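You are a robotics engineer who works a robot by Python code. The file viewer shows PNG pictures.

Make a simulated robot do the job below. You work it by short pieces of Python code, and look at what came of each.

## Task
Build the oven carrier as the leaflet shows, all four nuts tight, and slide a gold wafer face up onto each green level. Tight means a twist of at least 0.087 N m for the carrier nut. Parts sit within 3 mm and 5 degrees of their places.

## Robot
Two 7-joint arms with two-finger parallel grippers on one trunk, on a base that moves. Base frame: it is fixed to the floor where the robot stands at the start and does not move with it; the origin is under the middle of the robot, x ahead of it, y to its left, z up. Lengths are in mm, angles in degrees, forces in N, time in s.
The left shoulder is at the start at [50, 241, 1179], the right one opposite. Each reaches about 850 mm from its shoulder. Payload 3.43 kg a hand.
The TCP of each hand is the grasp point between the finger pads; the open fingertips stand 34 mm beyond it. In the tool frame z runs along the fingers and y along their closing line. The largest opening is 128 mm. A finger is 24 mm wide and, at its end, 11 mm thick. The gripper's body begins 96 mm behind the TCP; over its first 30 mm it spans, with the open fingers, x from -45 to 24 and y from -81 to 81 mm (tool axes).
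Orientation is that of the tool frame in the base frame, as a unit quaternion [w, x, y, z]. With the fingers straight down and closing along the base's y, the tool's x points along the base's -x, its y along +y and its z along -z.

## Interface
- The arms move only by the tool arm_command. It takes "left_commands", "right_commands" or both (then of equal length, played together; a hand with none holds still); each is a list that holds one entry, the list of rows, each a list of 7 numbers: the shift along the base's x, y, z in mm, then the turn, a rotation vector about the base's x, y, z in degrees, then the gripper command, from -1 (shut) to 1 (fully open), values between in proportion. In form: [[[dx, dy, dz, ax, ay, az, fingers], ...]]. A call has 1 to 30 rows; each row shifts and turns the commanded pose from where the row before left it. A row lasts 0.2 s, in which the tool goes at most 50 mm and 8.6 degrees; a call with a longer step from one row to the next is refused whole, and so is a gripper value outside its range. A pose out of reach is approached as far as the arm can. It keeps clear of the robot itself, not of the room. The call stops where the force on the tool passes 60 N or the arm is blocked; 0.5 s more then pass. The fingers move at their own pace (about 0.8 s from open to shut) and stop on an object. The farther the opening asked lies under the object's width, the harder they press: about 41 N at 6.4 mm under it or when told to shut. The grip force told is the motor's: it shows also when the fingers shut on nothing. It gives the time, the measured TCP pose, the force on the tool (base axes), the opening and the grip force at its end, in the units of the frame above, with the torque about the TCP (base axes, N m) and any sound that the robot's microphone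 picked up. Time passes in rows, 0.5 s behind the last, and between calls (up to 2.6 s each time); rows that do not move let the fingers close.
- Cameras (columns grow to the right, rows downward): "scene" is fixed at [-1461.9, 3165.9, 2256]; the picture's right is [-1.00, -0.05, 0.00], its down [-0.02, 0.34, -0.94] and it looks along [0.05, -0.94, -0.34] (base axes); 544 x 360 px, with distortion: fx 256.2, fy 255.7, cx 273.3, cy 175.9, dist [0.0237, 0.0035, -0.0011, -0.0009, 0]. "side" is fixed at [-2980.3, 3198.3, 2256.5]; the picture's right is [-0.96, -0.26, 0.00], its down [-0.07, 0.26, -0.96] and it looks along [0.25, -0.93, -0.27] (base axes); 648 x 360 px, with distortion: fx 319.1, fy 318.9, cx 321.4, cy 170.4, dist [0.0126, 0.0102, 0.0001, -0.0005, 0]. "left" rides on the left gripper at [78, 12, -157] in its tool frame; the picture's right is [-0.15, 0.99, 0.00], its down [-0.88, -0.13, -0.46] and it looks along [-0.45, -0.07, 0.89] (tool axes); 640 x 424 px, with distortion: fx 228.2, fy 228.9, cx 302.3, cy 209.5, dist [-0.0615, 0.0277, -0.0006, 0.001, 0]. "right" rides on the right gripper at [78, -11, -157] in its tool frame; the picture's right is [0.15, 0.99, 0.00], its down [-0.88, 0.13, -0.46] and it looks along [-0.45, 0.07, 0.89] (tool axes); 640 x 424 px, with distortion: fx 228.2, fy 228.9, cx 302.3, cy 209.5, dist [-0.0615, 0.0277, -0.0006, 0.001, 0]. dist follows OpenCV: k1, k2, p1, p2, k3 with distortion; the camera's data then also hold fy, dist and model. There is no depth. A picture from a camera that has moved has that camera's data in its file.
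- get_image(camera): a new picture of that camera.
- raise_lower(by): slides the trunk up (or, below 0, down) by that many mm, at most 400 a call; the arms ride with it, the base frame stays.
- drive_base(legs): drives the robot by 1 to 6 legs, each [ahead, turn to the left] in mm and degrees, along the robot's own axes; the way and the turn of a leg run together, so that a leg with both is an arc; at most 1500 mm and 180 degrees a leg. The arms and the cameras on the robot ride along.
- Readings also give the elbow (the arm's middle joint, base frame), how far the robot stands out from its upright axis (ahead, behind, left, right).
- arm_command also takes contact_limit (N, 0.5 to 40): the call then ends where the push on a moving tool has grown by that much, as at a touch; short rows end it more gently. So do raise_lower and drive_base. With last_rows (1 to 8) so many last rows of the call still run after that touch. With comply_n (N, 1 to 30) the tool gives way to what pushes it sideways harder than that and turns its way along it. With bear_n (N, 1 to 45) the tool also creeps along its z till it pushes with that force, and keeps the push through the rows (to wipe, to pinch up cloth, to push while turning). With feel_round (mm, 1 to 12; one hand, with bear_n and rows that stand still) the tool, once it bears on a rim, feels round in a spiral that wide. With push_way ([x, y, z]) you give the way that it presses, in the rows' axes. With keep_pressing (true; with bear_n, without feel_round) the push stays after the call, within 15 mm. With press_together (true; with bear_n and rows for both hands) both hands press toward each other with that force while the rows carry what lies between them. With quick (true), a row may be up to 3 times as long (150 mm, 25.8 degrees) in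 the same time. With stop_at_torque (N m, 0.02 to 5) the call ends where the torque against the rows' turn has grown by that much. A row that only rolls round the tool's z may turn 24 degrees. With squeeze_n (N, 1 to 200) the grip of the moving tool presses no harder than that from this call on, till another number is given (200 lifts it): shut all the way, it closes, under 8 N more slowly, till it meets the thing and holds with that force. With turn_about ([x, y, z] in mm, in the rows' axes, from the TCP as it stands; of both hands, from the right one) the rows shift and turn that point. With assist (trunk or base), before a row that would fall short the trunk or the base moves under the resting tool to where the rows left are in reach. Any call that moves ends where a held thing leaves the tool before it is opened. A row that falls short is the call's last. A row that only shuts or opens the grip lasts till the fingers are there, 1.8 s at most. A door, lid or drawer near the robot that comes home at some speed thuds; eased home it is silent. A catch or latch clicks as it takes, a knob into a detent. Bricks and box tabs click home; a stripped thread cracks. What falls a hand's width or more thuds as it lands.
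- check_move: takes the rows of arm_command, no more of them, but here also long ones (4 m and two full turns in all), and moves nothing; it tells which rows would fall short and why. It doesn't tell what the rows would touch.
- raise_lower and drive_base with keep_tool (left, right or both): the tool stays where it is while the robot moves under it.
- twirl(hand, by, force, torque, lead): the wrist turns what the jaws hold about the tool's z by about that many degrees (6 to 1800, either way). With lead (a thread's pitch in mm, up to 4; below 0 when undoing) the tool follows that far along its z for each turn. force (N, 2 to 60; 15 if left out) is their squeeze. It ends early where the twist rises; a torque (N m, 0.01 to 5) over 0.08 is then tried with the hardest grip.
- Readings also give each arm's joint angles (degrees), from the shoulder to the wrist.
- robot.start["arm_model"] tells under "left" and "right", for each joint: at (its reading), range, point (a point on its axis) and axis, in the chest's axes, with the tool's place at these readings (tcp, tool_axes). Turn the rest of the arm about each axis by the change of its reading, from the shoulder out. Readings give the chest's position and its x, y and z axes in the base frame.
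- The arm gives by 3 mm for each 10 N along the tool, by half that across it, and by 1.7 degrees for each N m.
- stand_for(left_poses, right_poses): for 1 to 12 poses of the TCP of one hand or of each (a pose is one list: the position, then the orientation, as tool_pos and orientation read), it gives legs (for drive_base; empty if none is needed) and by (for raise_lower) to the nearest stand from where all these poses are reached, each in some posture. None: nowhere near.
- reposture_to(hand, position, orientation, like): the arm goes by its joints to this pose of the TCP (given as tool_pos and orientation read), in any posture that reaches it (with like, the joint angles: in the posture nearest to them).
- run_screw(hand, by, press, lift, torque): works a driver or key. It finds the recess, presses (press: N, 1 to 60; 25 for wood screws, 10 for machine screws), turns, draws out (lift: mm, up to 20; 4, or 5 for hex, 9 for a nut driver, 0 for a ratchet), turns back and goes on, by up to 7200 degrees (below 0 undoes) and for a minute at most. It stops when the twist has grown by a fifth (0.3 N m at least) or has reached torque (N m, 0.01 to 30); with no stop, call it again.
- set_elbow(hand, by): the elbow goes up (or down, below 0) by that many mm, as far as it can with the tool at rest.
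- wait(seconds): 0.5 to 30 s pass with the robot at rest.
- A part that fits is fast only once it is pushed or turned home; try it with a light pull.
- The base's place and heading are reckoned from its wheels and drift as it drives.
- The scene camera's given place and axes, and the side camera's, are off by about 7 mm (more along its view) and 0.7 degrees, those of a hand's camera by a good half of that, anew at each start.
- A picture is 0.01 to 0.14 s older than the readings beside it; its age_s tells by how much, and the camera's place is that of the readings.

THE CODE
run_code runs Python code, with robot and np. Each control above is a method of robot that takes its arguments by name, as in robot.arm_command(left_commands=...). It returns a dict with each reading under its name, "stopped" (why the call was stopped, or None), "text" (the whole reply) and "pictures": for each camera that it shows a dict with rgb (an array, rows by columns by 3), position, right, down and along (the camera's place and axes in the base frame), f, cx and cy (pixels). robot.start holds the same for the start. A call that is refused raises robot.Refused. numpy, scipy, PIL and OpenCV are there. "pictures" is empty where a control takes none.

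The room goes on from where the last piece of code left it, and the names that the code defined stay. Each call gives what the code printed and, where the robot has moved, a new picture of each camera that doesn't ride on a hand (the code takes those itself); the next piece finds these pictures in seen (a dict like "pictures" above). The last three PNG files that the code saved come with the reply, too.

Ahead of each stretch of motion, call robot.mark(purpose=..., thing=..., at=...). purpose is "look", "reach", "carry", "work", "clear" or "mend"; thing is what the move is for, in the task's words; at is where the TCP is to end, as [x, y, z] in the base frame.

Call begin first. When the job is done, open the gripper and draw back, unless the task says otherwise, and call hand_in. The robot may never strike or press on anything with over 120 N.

Request:
begin()

```text
The code runs in /workdir/runs/start0.
clock: 0.0
left_tool_pos: [302.3, 526.8, 1137.7]
left_orientation: [0.001, 0.0, 1.0, 0.001]
left_ft_force: [-0.1, -0.1, 0.5]
left_moment: [-0.01, -0.01, 0.02]
left_opening: 127.9
left_grip_force: 0.1
left_joint angles: [116.3, -5.4, 78.7, 98.7, 61.7, 98.4, 81.8]
left_elbow: [326.4, 229.6, 1318.8]
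right_tool_pos: [347.7, -133.7, 1077.2]
right_orientation: [0.0, 0.0, 1.0, 0.0]
right_ft_force: [-0.4, 0.7, 0.3]
right_moment: [0.0, -0.01, -0.03]
right_opening: 128.2
right_grip_force: 0.2
right_joint angles: [88.7, 34.5, -61.0, 119.0, -76.4, 115.0, -92.8]
right_elbow: [317.4, -401.9, 1184.2]
trunk travel left (down, up): [-350.0, 51.0]
robot x, y, heading: [-1.0, 1.4, 0.0]
stands out: [393.0, 280.0, 608.0, 471.0]
chest position: [-1.3, -0.1, 1178.9]
chest axes: [[1.0, 0.0, 0.0], [0.0, 1.0, 0.0], [0.0, 0.0, 1.0]]
at 0 s; pictures: scene, side
```

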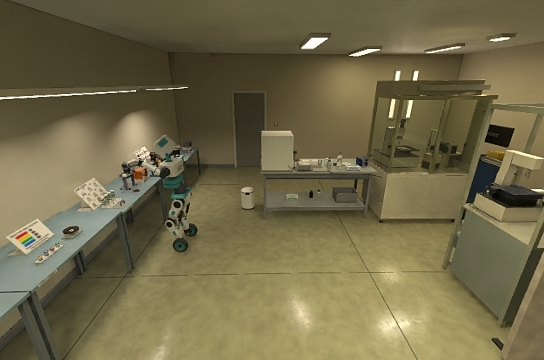

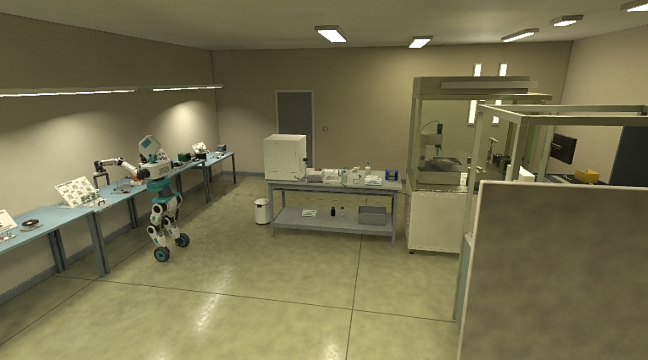

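```python
from PIL import Image
import cv2, json
print(robot.start.keys())
print(robot.start['text'] if 'text' in robot.start else '')
print(robot.start['arm_model'])
def save(p,name,scale=2):
    im=Image.fromarray(p['rgb'])
    im=im.resize((im.width*scale,im.height*scale),Image.LANCZOS)
    im.save(name)
L=robot.get_image(camera='left'); R=robot.get_image(camera='right')
print(L.keys())
print(L['text'])
pl=L['pictures']['left']; pr=R['pictures']['right']
print({k:v for k,v in pl.items() if k!='rgb'})
save(pl,'l.png'); save(pr,'r.png')
```

```text
dict_keys(['stopped', 'text', 'clock', 'left_tool_pos', 'left_orientation', 'left_ft_force', 'left_moment', 'left_opening', 'left_grip_force', 'left_joint angles', 'left_elbow', 'right_tool_pos', 'right_orientation', 'right_ft_force', 'right_moment', 'right_opening', 'right_grip_force', 'right_joint angles', 'right_elbow', 'trunk travel left (down, up)', 'robot x, y, heading', 'stands out', 'chest position', 'chest axes', 'pictures', 'arm_model'])
clock: 0.0
left_tool_pos: [302.3, 526.8, 1137.7]
left_orientation: [0.001, 0.0, 1.0, 0.001]
left_ft_force: [-0.1, -0.1, 0.5]
left_moment: [-0.01, -0.01, 0.02]
left_opening: 127.9
left_grip_force: 0.1
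left_joint angles: [116.3, -5.4, 78.7, 98.7, 61.7, 98.4, 81.8]
left_elbow: [326.4, 229.6, 1318.8]
right_tool_pos: [347.7, -133.7, 1077.2]
right_orientation: [0.0, 0.0, 1.0, 0.0]
right_ft_force: [-0.4, 0.7, 0.3]
right_moment: [0.0, -0.01, -0.03]
right_opening: 128.2
right_grip_force: 0.2
right_joint angles: [88.7, 34.5, -61.0, 119.0, -76.4, 115.0, -92.8]
right_elbow: [317.4, -401.9, 1184.2]
trunk travel left (down, up): [-350.0, 51.0]
robot x, y, heading: [-1.0, 1.4, 0.0]
stands out: [393.0, 280.0, 608.0, 471.0]
chest position: [-1.3, -0.1, 1178.9]
chest axes: [[1.0, 0.0, 0.0], [0.0, 1.0, 0.0], [0.0, 0.0, 1.0]]
{'left': {'at': [116.35, -5.37, 78.72, 98.73, 61.75, 98.37, 81.85], 'range': [[-66.0, 170.0], [-23.0, 147.0], [-147.0, 147.0], [2.0, 144.0], [-164.0, 164.0], [-115.0, 115.0], [-172.0, 172.0]], 'point': [[50.0, 176.8, 0.0], [50.0, 241.2, 0.0], [133.0, 232.4, 41.1], [326.5, 231.7, 141.3], [330.7, 326.8, 164.8], [302.2, 526.5, 194.7], [302.2, 526.6, 139.7]], 'axis': [[0.0, -1.0, 0.0], [-0.4438, 0.0, 0.8961], [-0.8922, 0.0936, -0.4419], [-0.4517, -0.1948, 0.8707], [0.1398, -0.9793, -0.1465], [-0.99, -0.1412, -0.0015], [-0.0013, -0.0011, 1.0]], 'slides': [False, False, False, False, False, False, False], 'tcp': [302.5, 526.8, -41.3], 'tool_axes': [[-1.0, 0.0007, -0.0013], [0.0007, 1.0, 0.0011], [0.0013, 0.0011, -1.0]]}, 'right': {'at': [88.75, 34.52, -60.99, 118.96, -76.37, 114.96, -92.8], 'range': [[-66.0, 170.0], [-23.0, 147.0], [-147.0, 147.0], [2.0, 144.0], [-164.0, 164.0], [-115.0, 115.0], [-172.0, 172.0]], 'point': [[50.0, -176.7, 0.0], [50.0, -241.1, 0.0], [126.6, -293.8, -1.7], [315.5, -402.4, 3.9], [339.0, -318.5, 48.8], [348.0, -133.9, 135.2], [348.0, -133.8, 80.2]], 'axis': [[0.0, -1.0, 0.0], [-0.0219, 0.0, -0.9998], [0.8238, -0.5666, -0.018], [-0.2556, -0.3996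, 0.8803], [0.044, 0.9048, 0.4235], [-0.9988, 0.0486, -0.0002], [0.0003, 0.0017, -1.0]], 'slides': [False, False, False, False, False, False, False], 'tcp': [348.1, -133.5, -100.8], 'tool_axes': [[-1.0, -0.0002, -0.0003], [-0.0002, 1.0, 0.0017], [0.0003, 0.0017, -1.0]]}}
dict_keys(['stopped', 'text', 'taken', 'pictures'])
taken
{'position': array([ 224.7,  538.8, 1294.2]), 'right': array([0.1462, 0.9892, 0.0019]), 'down': array([ 0.8798, -0.131 ,  0.4568]), 'along': array([ 0.4521, -0.0651, -0.8896]), 'f': 228.2, 'cx': 302.3, 'cy': 209.5, 'fy': 228.9, 'dist': array([-0.0615,  0.0277, -0.0006,  0.001 ,  0.    ]), 'model': 'radial', 'age_s': 0.108}
at 0 s; pictures: l.png, r.png
```

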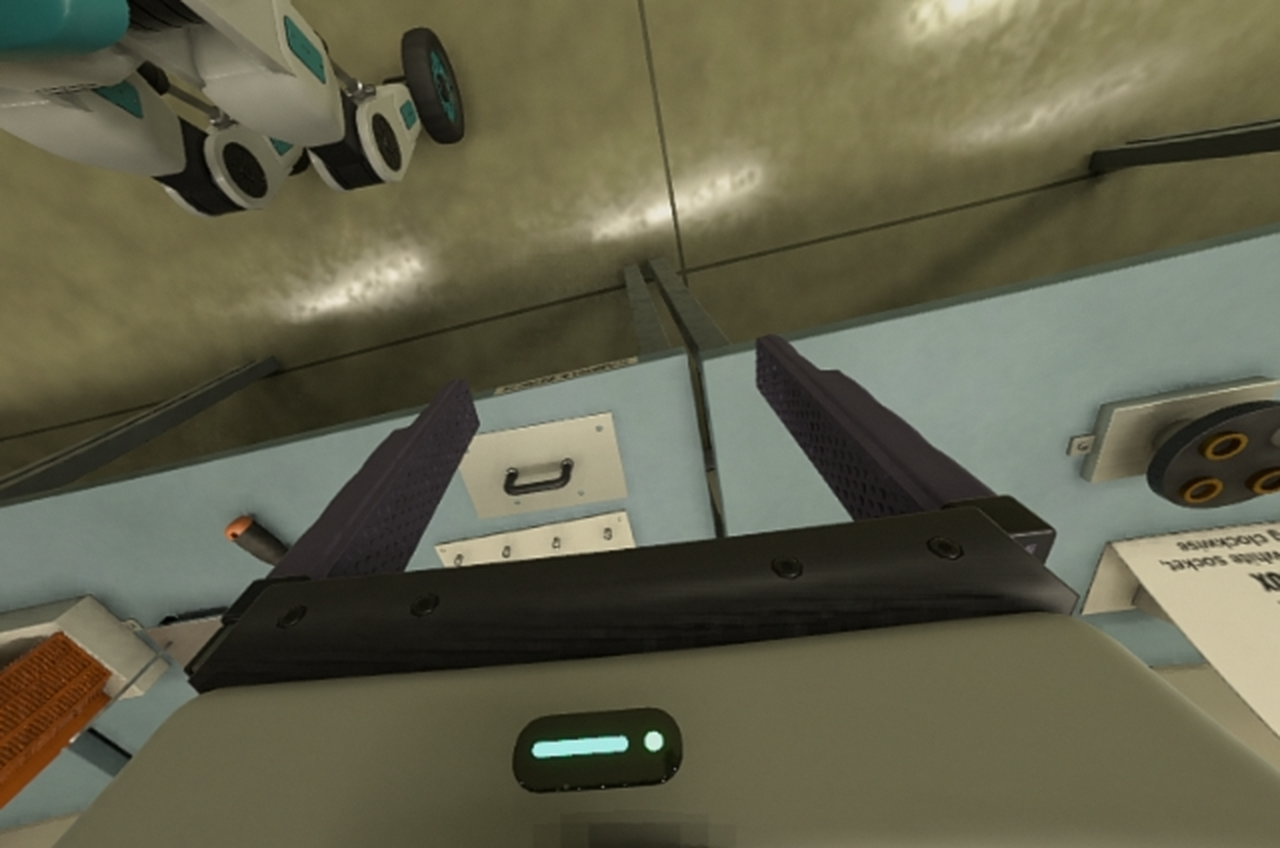

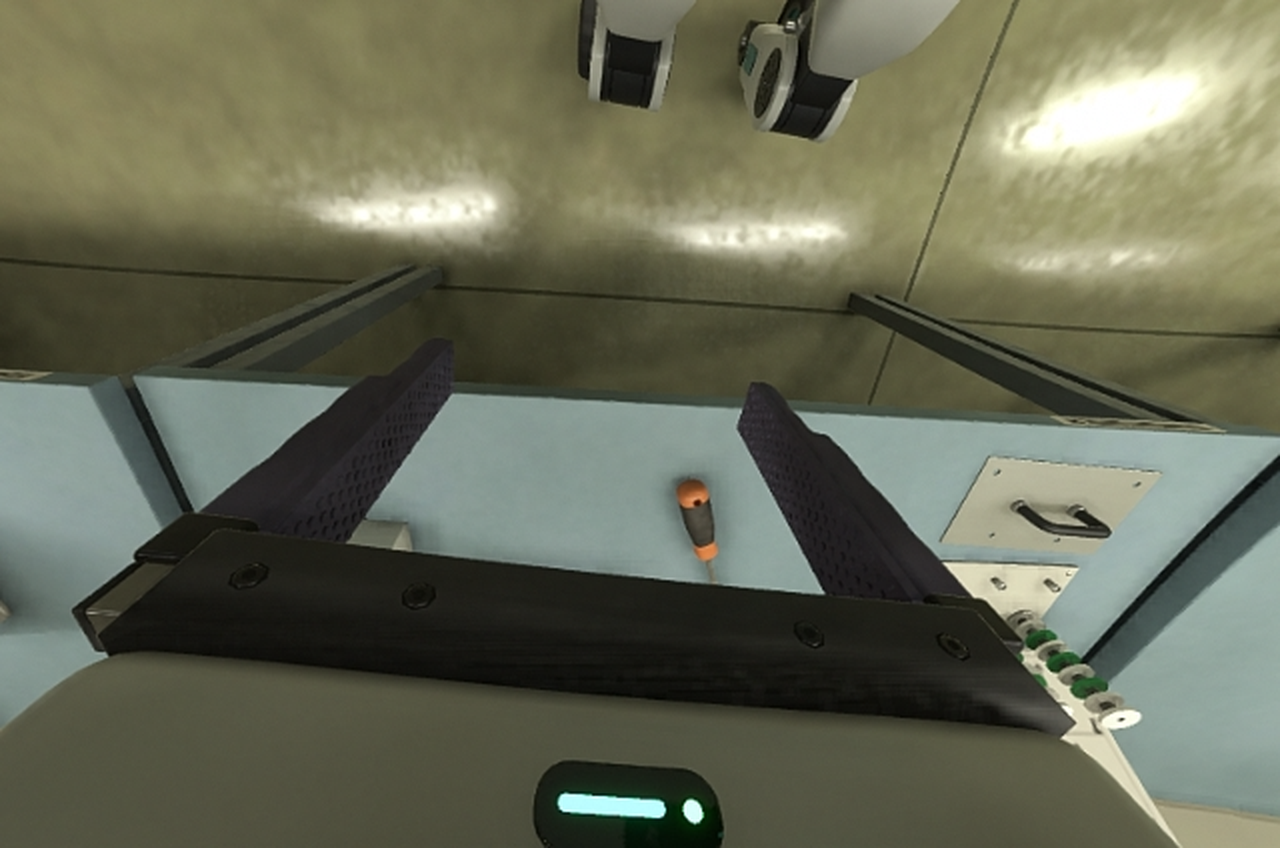

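```python
S=robot.get_image(camera='scene')['pictures']['scene']; D=robot.get_image(camera='side')['pictures']['side']
def crop(p,box,name,scale=6,rot=0):
    im=Image.fromarray(p['rgb']).crop(box)
    im=im.resize((im.width*scale,im.height*scale),Image.LANCZOS)
    if rot: im=im.rotate(rot,expand=True)
    im.save(name)
crop(S,(40,120,220,260),'s.png',7); crop(D,(40,120,240,270),'d.png',6)
```

```text
at 0 s; pictures: s.png, d.png
```

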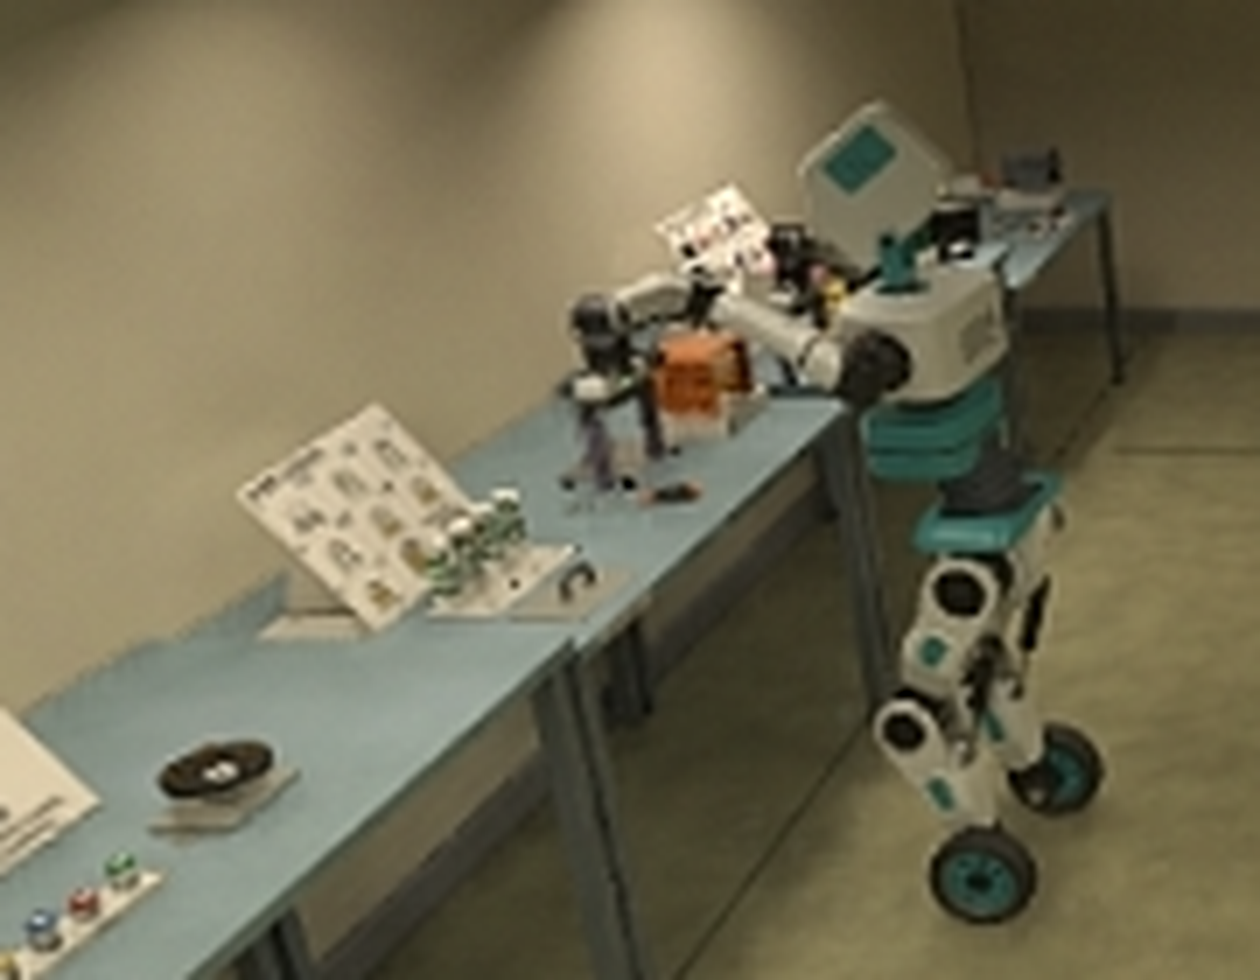

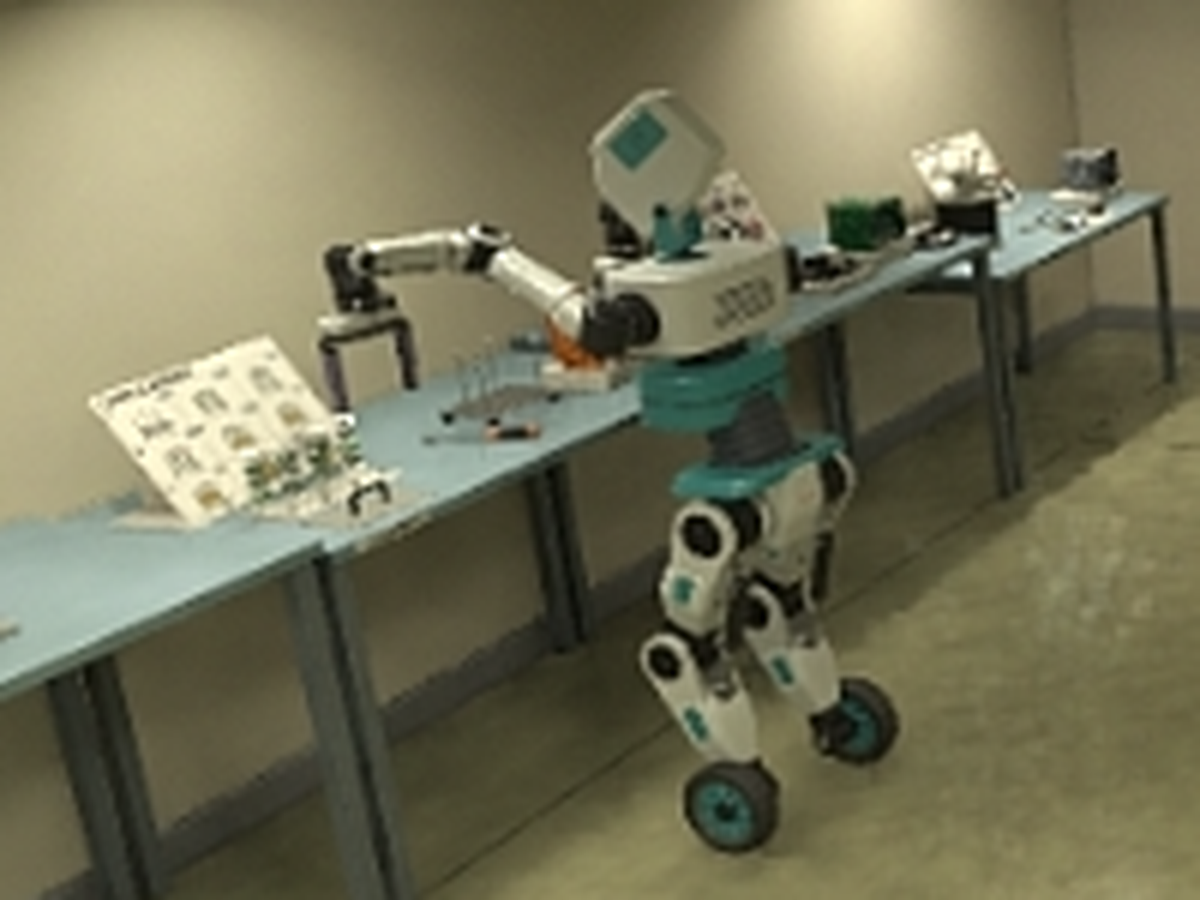

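```python
from scipy.spatial.transform import Rotation as Rot, Slerp
np.set_printoptions(precision=1,suppress=True,linewidth=160)
def K(p): return np.array([[p['f'],0,p['cx']],[0,p.get('fy',p['f']),p['cy']],[0,0,1.]])
def Rc(p):
    M=np.array([p['right'],p['down'],p['along']],float).T
    u,s,vt=np.linalg.svd(M); return u@vt
def ray(p,uv):
    n=cv2.undistortPointsIter(np.array([[uv]],float),K(p),np.array(p['dist'],float),None,None,(3,50,1e-9))[0,0]
    d=Rc(p)@np.array([n[0],n[1],1.]); return np.array(p['position'],float),d/np.linalg.norm(d)
def proj(p,X):
    X=np.atleast_2d(np.array(X,float)); Xc=(X-p['position'])@Rc(p)
    return cv2.projectPoints(Xc,np.zeros(3),np.zeros(3),K(p),np.array(p['dist'],float))[0][:,0]
def onz(p,uv,z):
    o,d=ray(p,uv); return o+d*(z-o[2])/d[2]
def tri(obs):
    A=np.zeros((3,3));b=np.zeros(3)
    for p,uv in obs:
        o,d=ray(p,uv);M=np.eye(3)-np.outer(d,d);A+=M;b+=M@o
    X=np.linalg.solve(A,b)
    return X,[np.round(proj(p,X)[0]-uv,1) for p,uv in obs]
# plate corners
for a,b in [((611,411),(1161,471)),((627,497),(1108,552)),((479,518),(942,542))]:
    print(tri([(pl,np.array(a)/2-.25),(pr,np.array(b)/2-.25))]) if False else tri([(pl,np.array(a)/2-.25),(pr,np.array(b)/2-.25)]))
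```

```text
Traceback (most recent call last):
  File "code3", line 24
    print(tri([(pl,np.array(a)/2-.25),(pr,np.array(b)/2-.25))]) if False else tri([(pl,np.array(a)/2-.25),(pr,np.array(b)/2-.25)]))
                                                            ^
SyntaxError: closing parenthesis ')' does not match opening parenthesis '['
at 0 s; pictures: none, as the robot has not moved
```

```python
from scipy.spatial.transform import Rotation as Rot, Slerp
np.set_printoptions(precision=1,suppress=True,linewidth=160)
def K(p): return np.array([[p['f'],0,p['cx']],[0,p.get('fy',p['f']),p['cy']],[0,0,1.]])
def Rc(p):
    M=np.array([p['right'],p['down'],p['along']],float).T
    u,s,vt=np.linalg.svd(M); return u@vt
def ray(p,uv):
    n=cv2.undistortPointsIter(np.array([[uv]],float),K(p),np.array(p['dist'],float),None,None,(3,50,1e-9))[0,0]
    d=Rc(p)@np.array([n[0],n[1],1.]); return np.array(p['position'],float),d/np.linalg.norm(d)
def proj(p,X):
    X=np.atleast_2d(np.array(X,float)); Xc=(X-p['position'])@Rc(p)
    return cv2.projectPoints(Xc,np.zeros(3),np.zeros(3),K(p),np.array(p['dist'],float))[0][:,0]
def onz(p,uv,z):
    o,d=ray(p,uv); return o+d*(z-o[2])/d[2]
def tri(obs):
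    A=np.zeros((3,3));b=np.zeros(3)
    for p,uv in obs:
        o,d=ray(p,uv);M=np.eye(3)-np.outer(d,d);A+=M;b+=M@o
    X=np.linalg.solve(A,b)
    return X,[np.round(proj(p,X)[0]-uv,1) for p,uv in obs]
h=lambda a:np.array(a)/2-.25
for a,b in [((611,411),(1161,471)),((627,497),(1108,552)),((479,518),(942,542)),((238,527),(692,490))]:
    print(tri([(pl,h(a)),(pr,h(b))]))
s7=lambda a:np.array(a)/7+[40,120]-.5
d6=lambda a:np.array(a)/6+[40,120]-.5
for n,a,b in [('leafTL',(237,490),(88,402)),('leafTR',(375,403),(268,337)),('leafBL',(372,632),(192,528)),('cass',(700,340),(560,325))]:
    print(n,tri([(S,s7(a)),(D,d6(b))]))
```

```text
(array([456.7, 512.3, 817.2]), [array([-0. , -0.2]), array([-0. ,  0.2])])
(array([568.5, 516.1, 830.6]), [array([-0.2, -1.1]), array([0.1, 1.2])])
(array([586.4, 317.2, 819.7]), [array([0. , 0.1]), array([-0. , -0.2])])
(array([547.7,  -8.3, 829.9]), [array([-0. , -0.3]), array([-0. ,  0.4])])
leafTL (array([ 882.2,  615.9, 1102.1]), [array([-0. ,  3.4]), array([ 0.5, -3.3])])
leafTR (array([ 960.1,  203.1, 1101.4]), [array([0.1, 2.8]), array([ 0.2, -2.8])])
leafBL (array([776.1, 559.9, 828.1]), [array([-0.2,  2.9]), array([ 0.7, -2.9])])
cass (array([ 544.1, -123.7, 1095. ]), [array([0.5, 4.5]), array([ 0. , -4.7])])
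at 0 s; pictures: none, as the robot has not moved
```

```python
st=dict(robot.start)
grip={'left':1.0,'right':1.0}
def q2R(q): return Rot.from_quat([q[1],q[2],q[3],q[0]])
def R2q(R):
    q=R.as_quat(); return [q[3],q[0],q[1],q[2]]
def pose(hd): return np.array(st[hd+'_tool_pos'],float),q2R(st[hd+'_orientation'])
DOWN=Rot.from_matrix(np.diag([-1.,1,-1]))
def RV(x=0,y=0,z=0): return Rot.from_rotvec(np.radians([x,y,z]))
def upd(r,show=True):
    for k,v in r.items():
        if k not in('pictures',): st[k]=v
    if show: brief(r)
    return r
def brief(r):
    print('t',r.get('clock'),'stopped:',r.get('stopped'))
    for hd in('left','right'):
        if hd+'_tool_pos' in r:
            print(' ',hd,r[hd+'_tool_pos'],r[hd+'_orientation'],'F',r[hd+'_ft_force'],'M',r[hd+'_moment'],'op',r[hd+'_opening'],'gf',r[hd+'_grip_force'])
def seg(p0,R0,p1,R1,g0,g1,v=45,w=8,n=None):
    d=np.array(p1,float)-p0; rv=np.degrees((R1*R0.inv()).as_rotvec())
    if n is None: n=max(1,int(np.ceil(np.linalg.norm(d)/v)),int(np.ceil(np.linalg.norm(rv)/w)))
    return [list(map(float,d/n))+list(map(float,rv/n))+[float(g1)] for i in range(n)]
def path(hd,wps,start=None):
    # wps: list of dict(p,R,g,v,w,n)
    p,R=pose(hd) if start is None else start; g=grip[hd]; rows=[]
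    for w in wps:
        p1=np.array(w.get('p',p),float); R1=w.get('R',R); g1=w.get('g',g)
        rows+=seg(p,R,p1,R1,g,g1,w.get('v',45),w.get('w',8),w.get('n'))
        p,R,g=p1,R1,g1
    return rows
def run(left=None,right=None,show=True,**kw):
    n=max(len(left or []),len(right or []))
    a={}
    for hd,rows in(('left',left),('right',right)):
        if rows:
            rows=rows+[[0,0,0,0,0,0,rows[-1][6]]]*(n-len(rows)); a[hd]=rows
    r=None
    for i in range(0,n,30):
        r=robot.arm_command(**{hd+'_commands':[rows[i:i+30]] for hd,rows in a.items()},**kw)
        for hd,rows in a.items(): grip[hd]=rows[i:i+30][-1][6]
        upd(r,show)
        if r['stopped']: break
    return r
def chk(left=None,right=None):
    a={}
    if left: a['left_commands']=[left]
    if right: a['right_commands']=[right]
    r=robot.check_move(**a); print(r['text']); return r
def snap(hd): return robot.get_image(camera=hd)['pictures'][hd]
lrows=path('left',[dict(p=[560,420,1130],R=RV(y=-60)*DOWN,n=9)])
rrows=path('right',[dict(p=[440,-150,1110],R=RV(y=-32)*DOWN,n=9)])
chk(lrows,rrows)
```

```text
every row is in reach
at 0 s; pictures: scene, side
```

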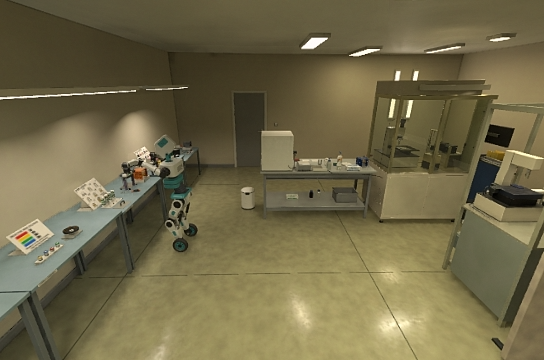

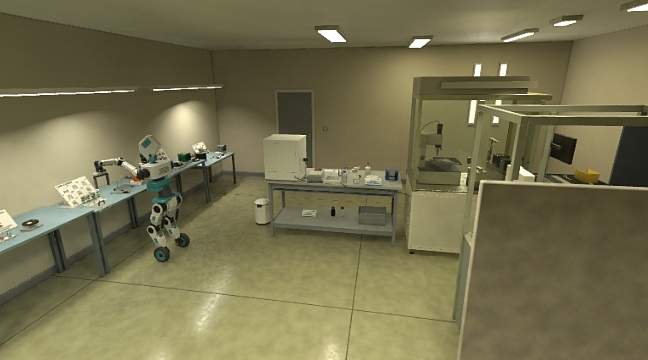

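```python
robot.mark(purpose='look',thing='leaflet and oven carrier parts',at=[560,420,1130])
run(lrows,rrows)
pl1=snap('left');pr1=snap('right')
def save(p,name,scale=2,rot=180):
    im=Image.fromarray(p['rgb']); im=im.resize((im.width*scale,im.height*scale),Image.LANCZOS)
    if rot: im=im.rotate(rot,expand=True)
    im.save(name)
save(pl1,'l.png');save(pr1,'r.png')
```

```text
t 3.0 stopped: None
  left [559.5, 418.7, 1128.9] [0.5, 0.002, 0.866, 0.0] F [-0.1, 0.0, -0.3] M [0.03, 0.0, 0.03] op 127.9 gf 0.0
  right [440.5, -150.3, 1110.2] [0.275, 0.0, 0.961, 0.0] F [-0.3, -0.4, -0.9] M [0.01, 0.0, -0.01] op 128.2 gf 0.2
at 3 s; pictures: scene, side, l.png, r.png
```

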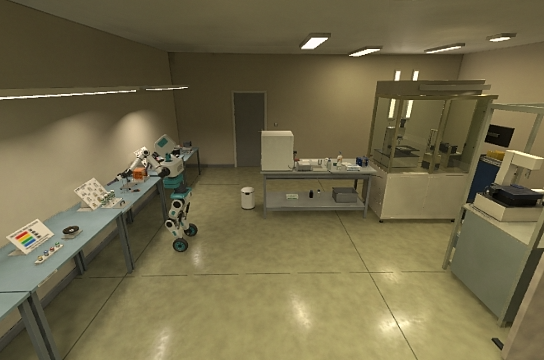

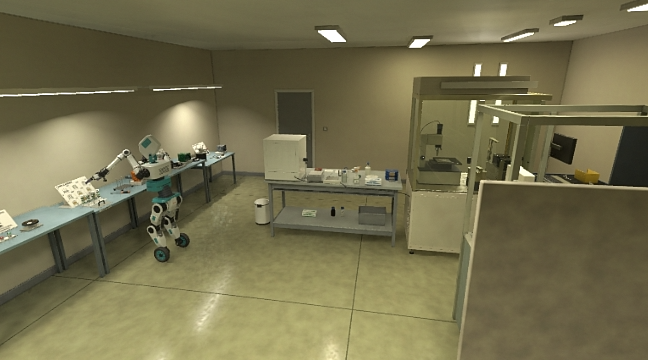

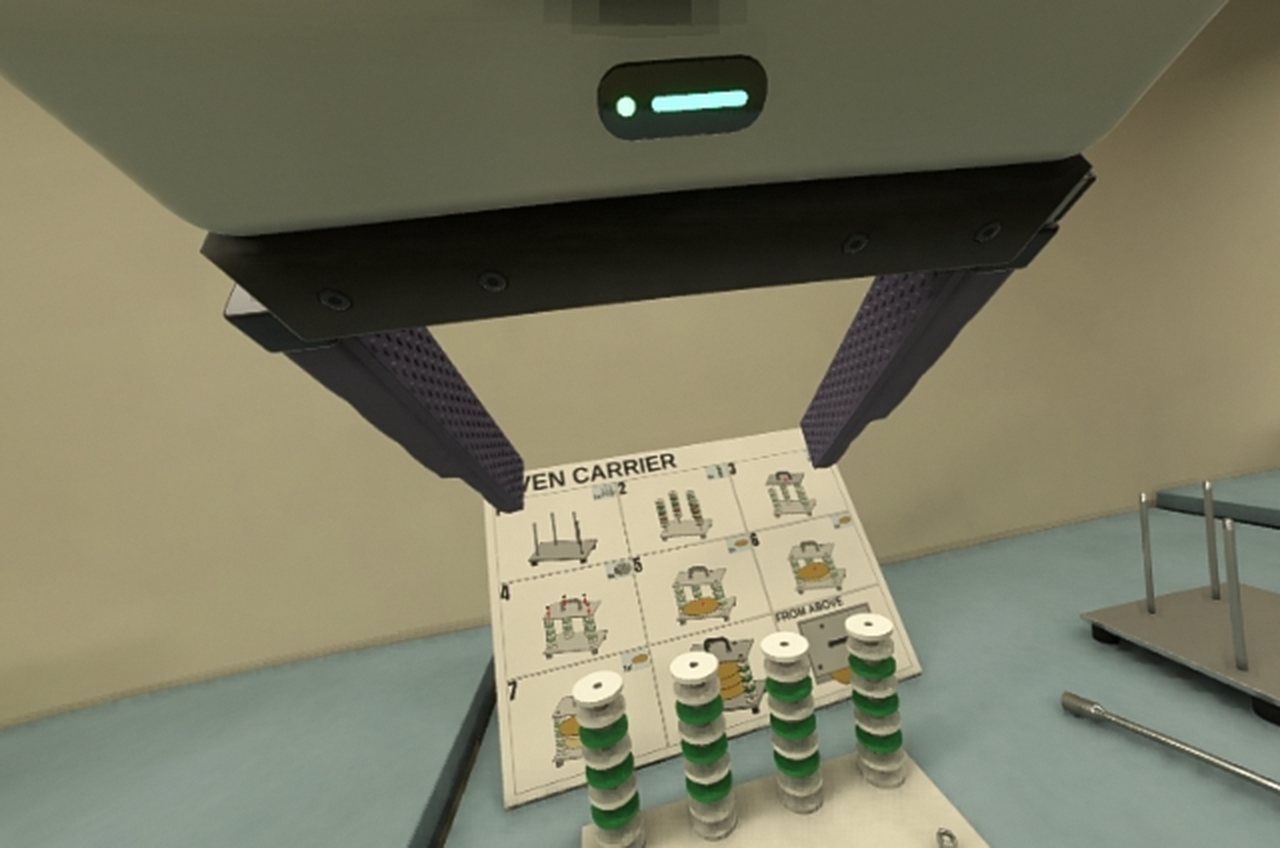

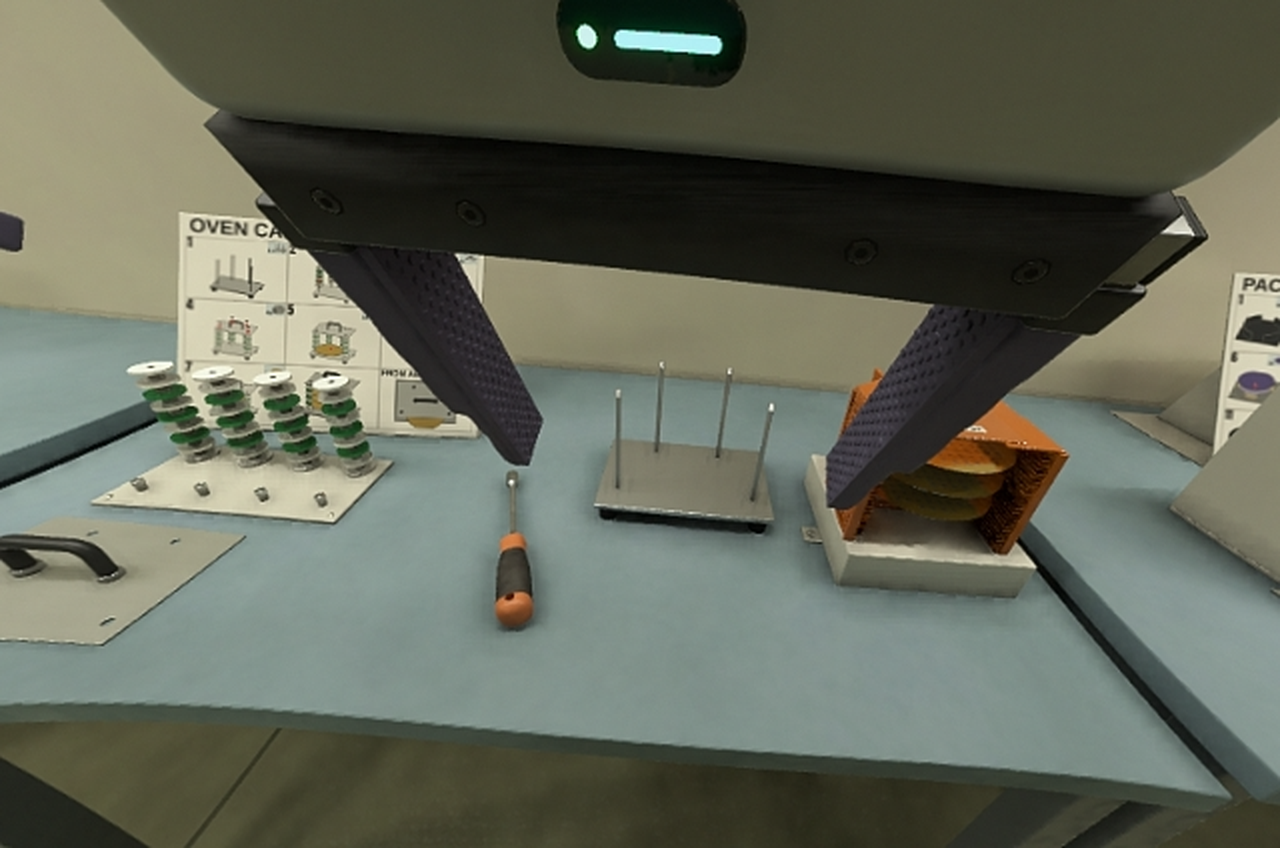

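```python
def avg(hd,n=6):
    ps=[snap(hd) for i in range(n)]
    p=dict(ps[0]); p['rgb']=np.clip(np.mean([q['rgb'].astype(float) for q in ps],0)+.5,0,255).astype(np.uint8); return p
pl1=avg('left');pr1=avg('right')
def planeview(p,O,U,V,w,h,s,name=None,interp=cv2.INTER_CUBIC):
    # image of a plane: origin O top-left, U right, V down (unit), size w,h mm, s px/mm
    xs,ys=np.meshgrid((np.arange(int(w*s))+.5)/s,(np.arange(int(h*s))+.5)/s)
    X=np.array(O,float)+xs[...,None]*np.array(U,float)+ys[...,None]*np.array(V,float)
    Xc=(X-p['position'])@Rc(p)
    x=Xc[...,0]/Xc[...,2];y=Xc[...,1]/Xc[...,2];k1,k2,p1,p2,k3=p['dist'];r2=x*x+y*y;f=1+k1*r2+k2*r2*r2+k3*r2**3
    xd=x*f+2*p1*x*y+p2*(r2+2*x*x);yd=y*f+p1*(r2+2*y*y)+2*p2*x*y
    im=cv2.remap(p['rgb'],(xd*p['f']+p['cx']).astype(np.float32),(yd*p.get('fy',p['f'])+p['cy']).astype(np.float32),interp)
    if name: Image.fromarray(im).save(name)
    return im
# zoom with pixel ticks in raw pixel coordinates
from PIL import ImageDraw
def zoom(p,box,name,scale=8,rot=True,pts=None,tick=10):
    x0,y0,x1,y1=[int(v) for v in box]
    im=Image.fromarray(p['rgb']).crop((x0,y0,x1,y1)).resize(((x1-x0)*scale,(y1-y0)*scale),Image.BICUBIC)
    if rot: im=im.rotate(180)
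    W,H=im.size; d=ImageDraw.Draw(im)
    def T(u,v):
        a,b=(u-x0+.5)*scale,(v-y0+.5)*scale
        return (W-a,H-b) if rot else (a,b)
    for u in range((x0//tick+1)*tick,x1,tick):
        a,_=T(u,0); d.line([a,0,a,8],fill=(255,0,0)); d.text((a+2,8),str(u),fill=(255,0,0))
    for v in range((y0//tick+1)*tick,y1,tick):
        _,b=T(0,v); d.line([0,b,8,b],fill=(255,0,0)); d.text((10,b-5),str(v),fill=(255,0,0))
    if pts is not None:
        for u,v in pts:
            a,b=T(u,v); d.line([a-4,b,a+4,b],fill=(255,0,255)); d.line([a,b-4,a,b+4],fill=(255,0,255))
    im.save(name)
    return lambda a,b:((W-a)/scale+x0-.5,(H-b)/scale+y0-.5) if rot else (a/scale+x0-.5,b/scale+y0-.5)
z1=zoom(pl1,(160,0,410,220),'a.png',5)
z2=zoom(pr1,(390,90,640,330),'b.png',5)
z3=zoom(pr1,(90,100,400,260),'c.png',5)
```

```text
at 3 s; pictures: a.png, b.png, c.png
```

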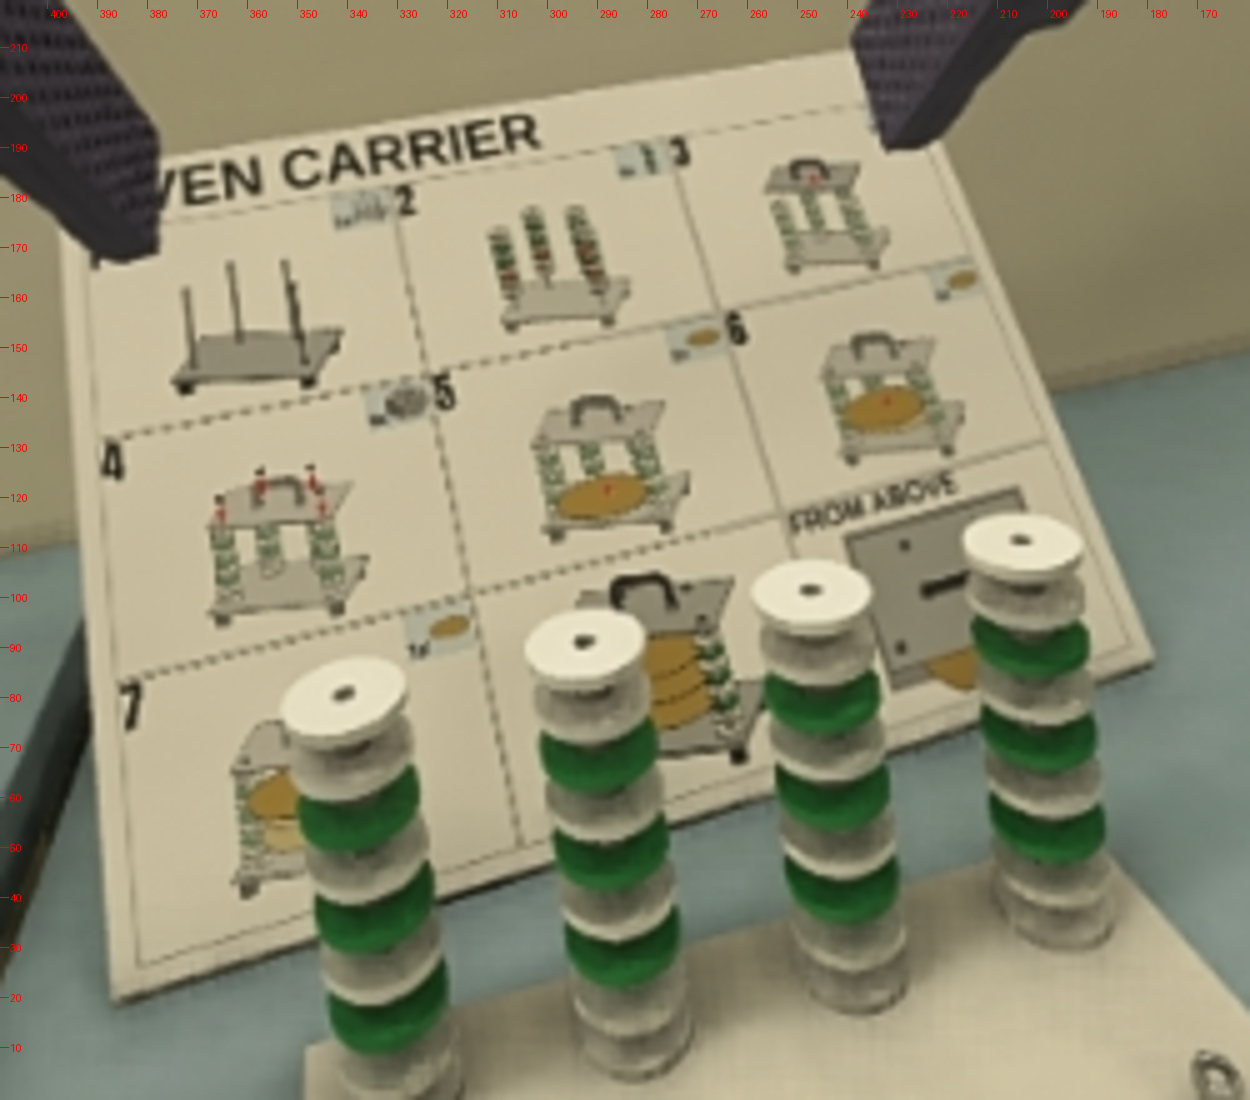

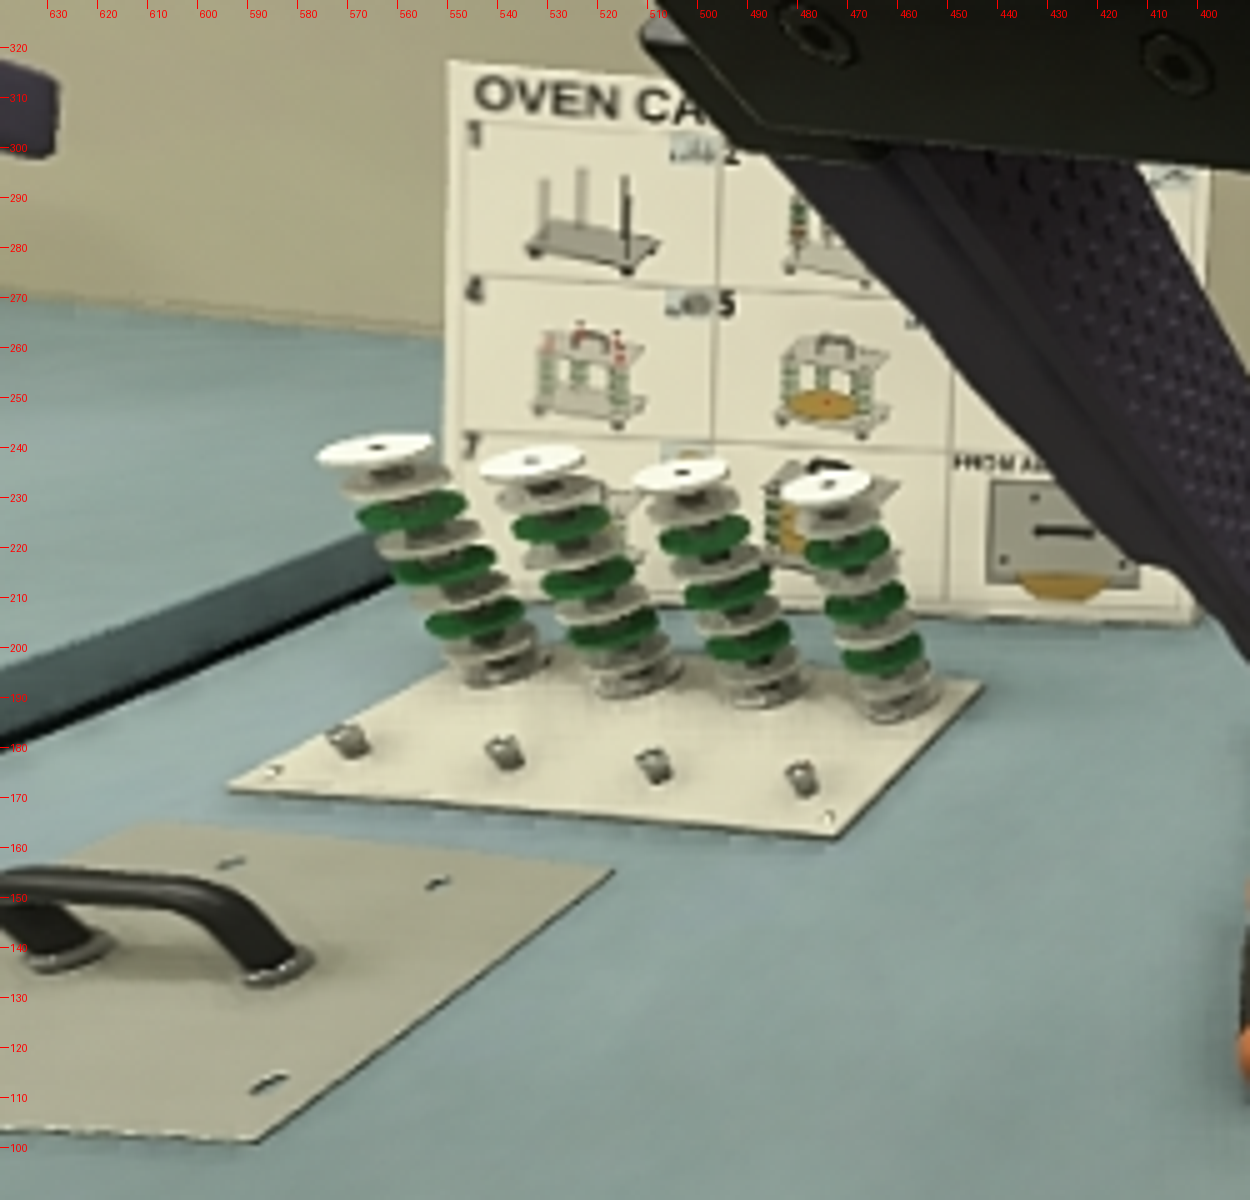

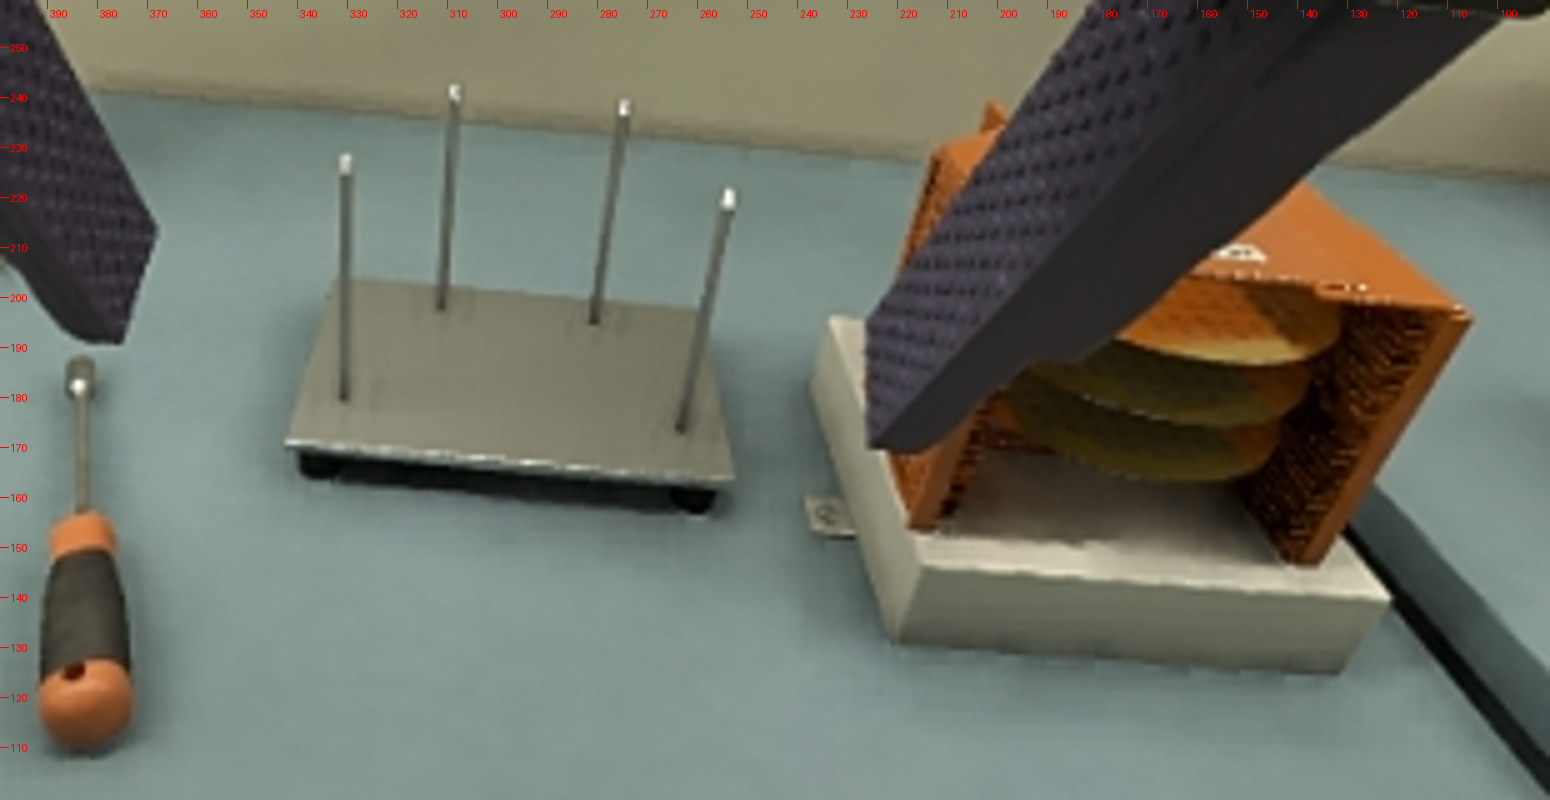

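```python
cl=[z1(343,695),z1(585,641),z1(810,590),z1(1021,540)]
cr=[z2(378,447),z2(532,461),z2(682,472),z2(828,485)]
for a,b in zip(cl,cr): print('col top',tri([(pl1,a),(pr1,b)]))
f2=lambda a,b:(639.5-a/2,423.5-b/2)   # from rotated 2x full picture
for a,b in [((1143,494),z3(346,156)),((1207,482),z3(455,86)),((1229,520),z3(729,190))]:
    print('rod top',tri([(pl1,f2(*a)),(pr1,b)]))
print('rod top',tri([(pl1,f2(1229,520)),(pr1,z3(346,156))]))
print('rod top',tri([(pl1,f2(1143,494)),(pr1,z3(455,86))]))
print('rod top',tri([(pl1,f2(1207,482)),(pr1,z3(624,100))]))
print('rod foot',tri([(pl1,f2(1242,668)),(pr1,z3(344,401))]))
print('rod foot',tri([(pl1,f2(1151,612)),(pr1,z3(441,310))]))
print('rod foot',tri([(pl1,f2(1215,598)),(pr1,z3(594,323))]))
print('drv tip',tri([(pl1,f2(1064,700)),(pr1,z3(81,362))]))
print('nut4',tri([(pl1,z1(1214,1068)),(pr1,z2(800,768))]))
print('leaf BL',onz(pl1,z1(115,1000),820),'BR',tri([(pl1,z1(1153,660)),(pr1,z2(1197,622))]))
for n,uv in [('nut1',z2(345,735)),('nut2',z2(501,745)),('nut3',z2(651,757)),('nut4',z2(800,768))]: print(n,onz(pr1,uv,835))
for n,uv in [('drv end',z3(85,705)),('drv neck',z3(83,520)),('tip',z3(81,365))]: print(n,onz(pr1,uv,833))
for n,uv in [('plinthFL',z3(893,640)),('plinthFR',z3(1340,672)),('edge',f2(640,735)),('edgeR',f2(1228,797))]: print(n,onz(pr1,uv,818))
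```

```text
col top (array([698.4, 488.7, 949. ]), [array([-0. , -0.5]), array([-0. ,  0.2])])
col top (array([704.1, 418.1, 949.3]), [array([-0.1, -0.8]), array([-0.1,  0.4])])
col top (array([710.9, 348. , 949.3]), [array([-0.1, -0.4]), array([-0. ,  0.3])])
col top (array([716.5, 277.4, 949.4]), [array([-0.2, -0.6]), array([-0. ,  0.4])])
rod top (array([775.1, -52.9, 975. ]), [array([-6.4, -9.4]), array([-0.2,  8.2])])
rod top (array([ 771.3, -103.3,  998.4]), [array([-0.3, -0.4]), array([-0. ,  0.4])])
rod top (array([ 858.7, -247.2,  918.4]), [array([0.2, 0.3]), array([ 0. , -0.2])])
rod top (array([729.8, -63. , 977.8]), [array([-0.4, -0.5]), array([-0. ,  0.4])])
rod top (array([821.1, -97.3, 977.1]), [array([-0.2, -0.4]), array([-0. ,  0.3])])
rod top (array([ 828.1, -182. ,  977.6]), [array([-0.2, -0.3]), array([-0. ,  0.3])])
rod foot (array([730.4, -63.9, 844.1]), [array([-1.3, -1.5]), array([-0.1,  0.9])])
rod foot (array([821.7, -98. , 843. ]), [array([-0.7, -1. ]), array([-0.1,  0.7])])
rod foot (array([ 829.6, -183.9,  842.7]), [array([-0.8, -1. ]), array([-0.1,  0.7])])
drv tip (array([749.5,  82.9, 826.2]), [array([-0. , -0.1]), array([-0.,  0.])])
nut4 (array([646.6, 271.2, 837.9]), [array([-0.6, -1.4]), array([-0.2,  0.6])])
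leaf BL [755.4 590.2 820. ] BR (array([828.4, 171. , 820.7]), [array([-0.1, -0.3]), array([-0. ,  0.2])])
nut1 [626.2 481.5 835. ]
nut2 [633.4 413.1 835. ]
nut3 [639.9 343.4 835. ]
nut4 [647.6 273.6 835. ]
drv end [546.2  -8.6 833. ]
drv neck [635.1  30.8 833. ]
tip [738.8  77.4 833. ]
plinthFL [ 649.4 -326.2  818. ]
plinthFR [ 666.6 -529.1  818. ]
edge [ 467.  -142.6  818. ]
edgeR [ 499.9 -591.8  818. ]
at 3 s; pictures: none, as the robot has not moved
```

```python
def toolcam(p,pos,R):
    q=dict(p); Ri=R.inv()
    q['position']=Ri.apply(p['position']-pos)
    for k in('right','down','along'): q[k]=Ri.apply(p[k])
    return q
tr=toolcam(pr1,*pose('right')); tl=toolcam(pl1,*pose('left'))
print(tr['position'],tl['position'])
def onplane(p,uv,n,c):
    o,d=ray(p,uv); n=np.array(n,float); return o+d*(c-o@n)/(d@n)
for n,uv in [('blk1',(206,125)),('blk2',(1172,194)),('blk3',(297,237)),('blk4',(1068,317)),('olive',(220,112)),('olive',(1165,190)),('ol',(100,0)),('ol',(1279,120))]:
    print(n,onplane(tr,f2(*uv),[1,0,0],24))
for n,uv in [('tipL',(528,464)),('tipR',(834,508))]:
    print(n,onplane(tr,f2(*uv),[1,0,0],12))
# knees
print('knee L',tri([(pl,h((350,188))),(pr,h((800,137)))]))
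print('knee R',tri([(pl,h((215,213))),(pr,h((628,107)))]))
for n,uv,z in [('plinth top FL',z3(918,563),None),('plinth top FR',z3(1392,598),None)]:
    for zz in (850,860,870,880): print(n,onz(pr1,uv,zz))
print(robot.stand_for(left_poses=[[698,489,940]+R2q(DOWN),[716,277,940]+R2q(DOWN),[828,-182,1100]+R2q(DOWN),[743,-231,1100]+R2q(DOWN),[520,415,850]+R2q(DOWN)]))
```

```text
[  75.6  -11.  -155.4] [  75.6   12.8 -157.2]
blk1 [  24.    57.8 -122.2]
blk2 [  24.   -57.8 -124.5]
blk3 [  24.    59.5 -104.9]
blk4 [  24.   -61.5 -105.6]
olive [  24.   54. -124.]
olive [  24.   -56.8 -124.8]
ol [  24.    56.3 -133.2]
ol [  24.   -59.4 -131.2]
tipL [12.  60.3 20.3]
tipR [ 12.  -66.9  22. ]
knee L (array([160.5, 126. , 471.5]), [array([0.1, 0.3]), array([ 0.1, -0.3])])
knee R (array([ 159.7, -127.2,  459.1]), [array([0.4, 0.6]), array([ 0.1, -0.7])])
plinth top FL [ 665.1 -331.2  850. ]
plinth top FL [ 654.5 -326.4  860. ]
plinth top FL [ 644.  -321.6  870. ]
plinth top FL [ 633.4 -316.7  880. ]
plinth top FR [ 683.5 -545.6  850. ]
plinth top FR [ 672.5 -534.7  860. ]
plinth top FR [ 661.4 -523.7  870. ]
plinth top FR [ 650.3 -512.8  880. ]
{'stopped': None, 'text': 'legs: [[225.0, 0.0], [0.0, -60.0]]\nby: 0.0', 'legs': [[225.0, 0.0], [0.0, -60.0]], 'by': 0.0, 'pictures': {}}
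at 3 s; pictures: scene, side
```

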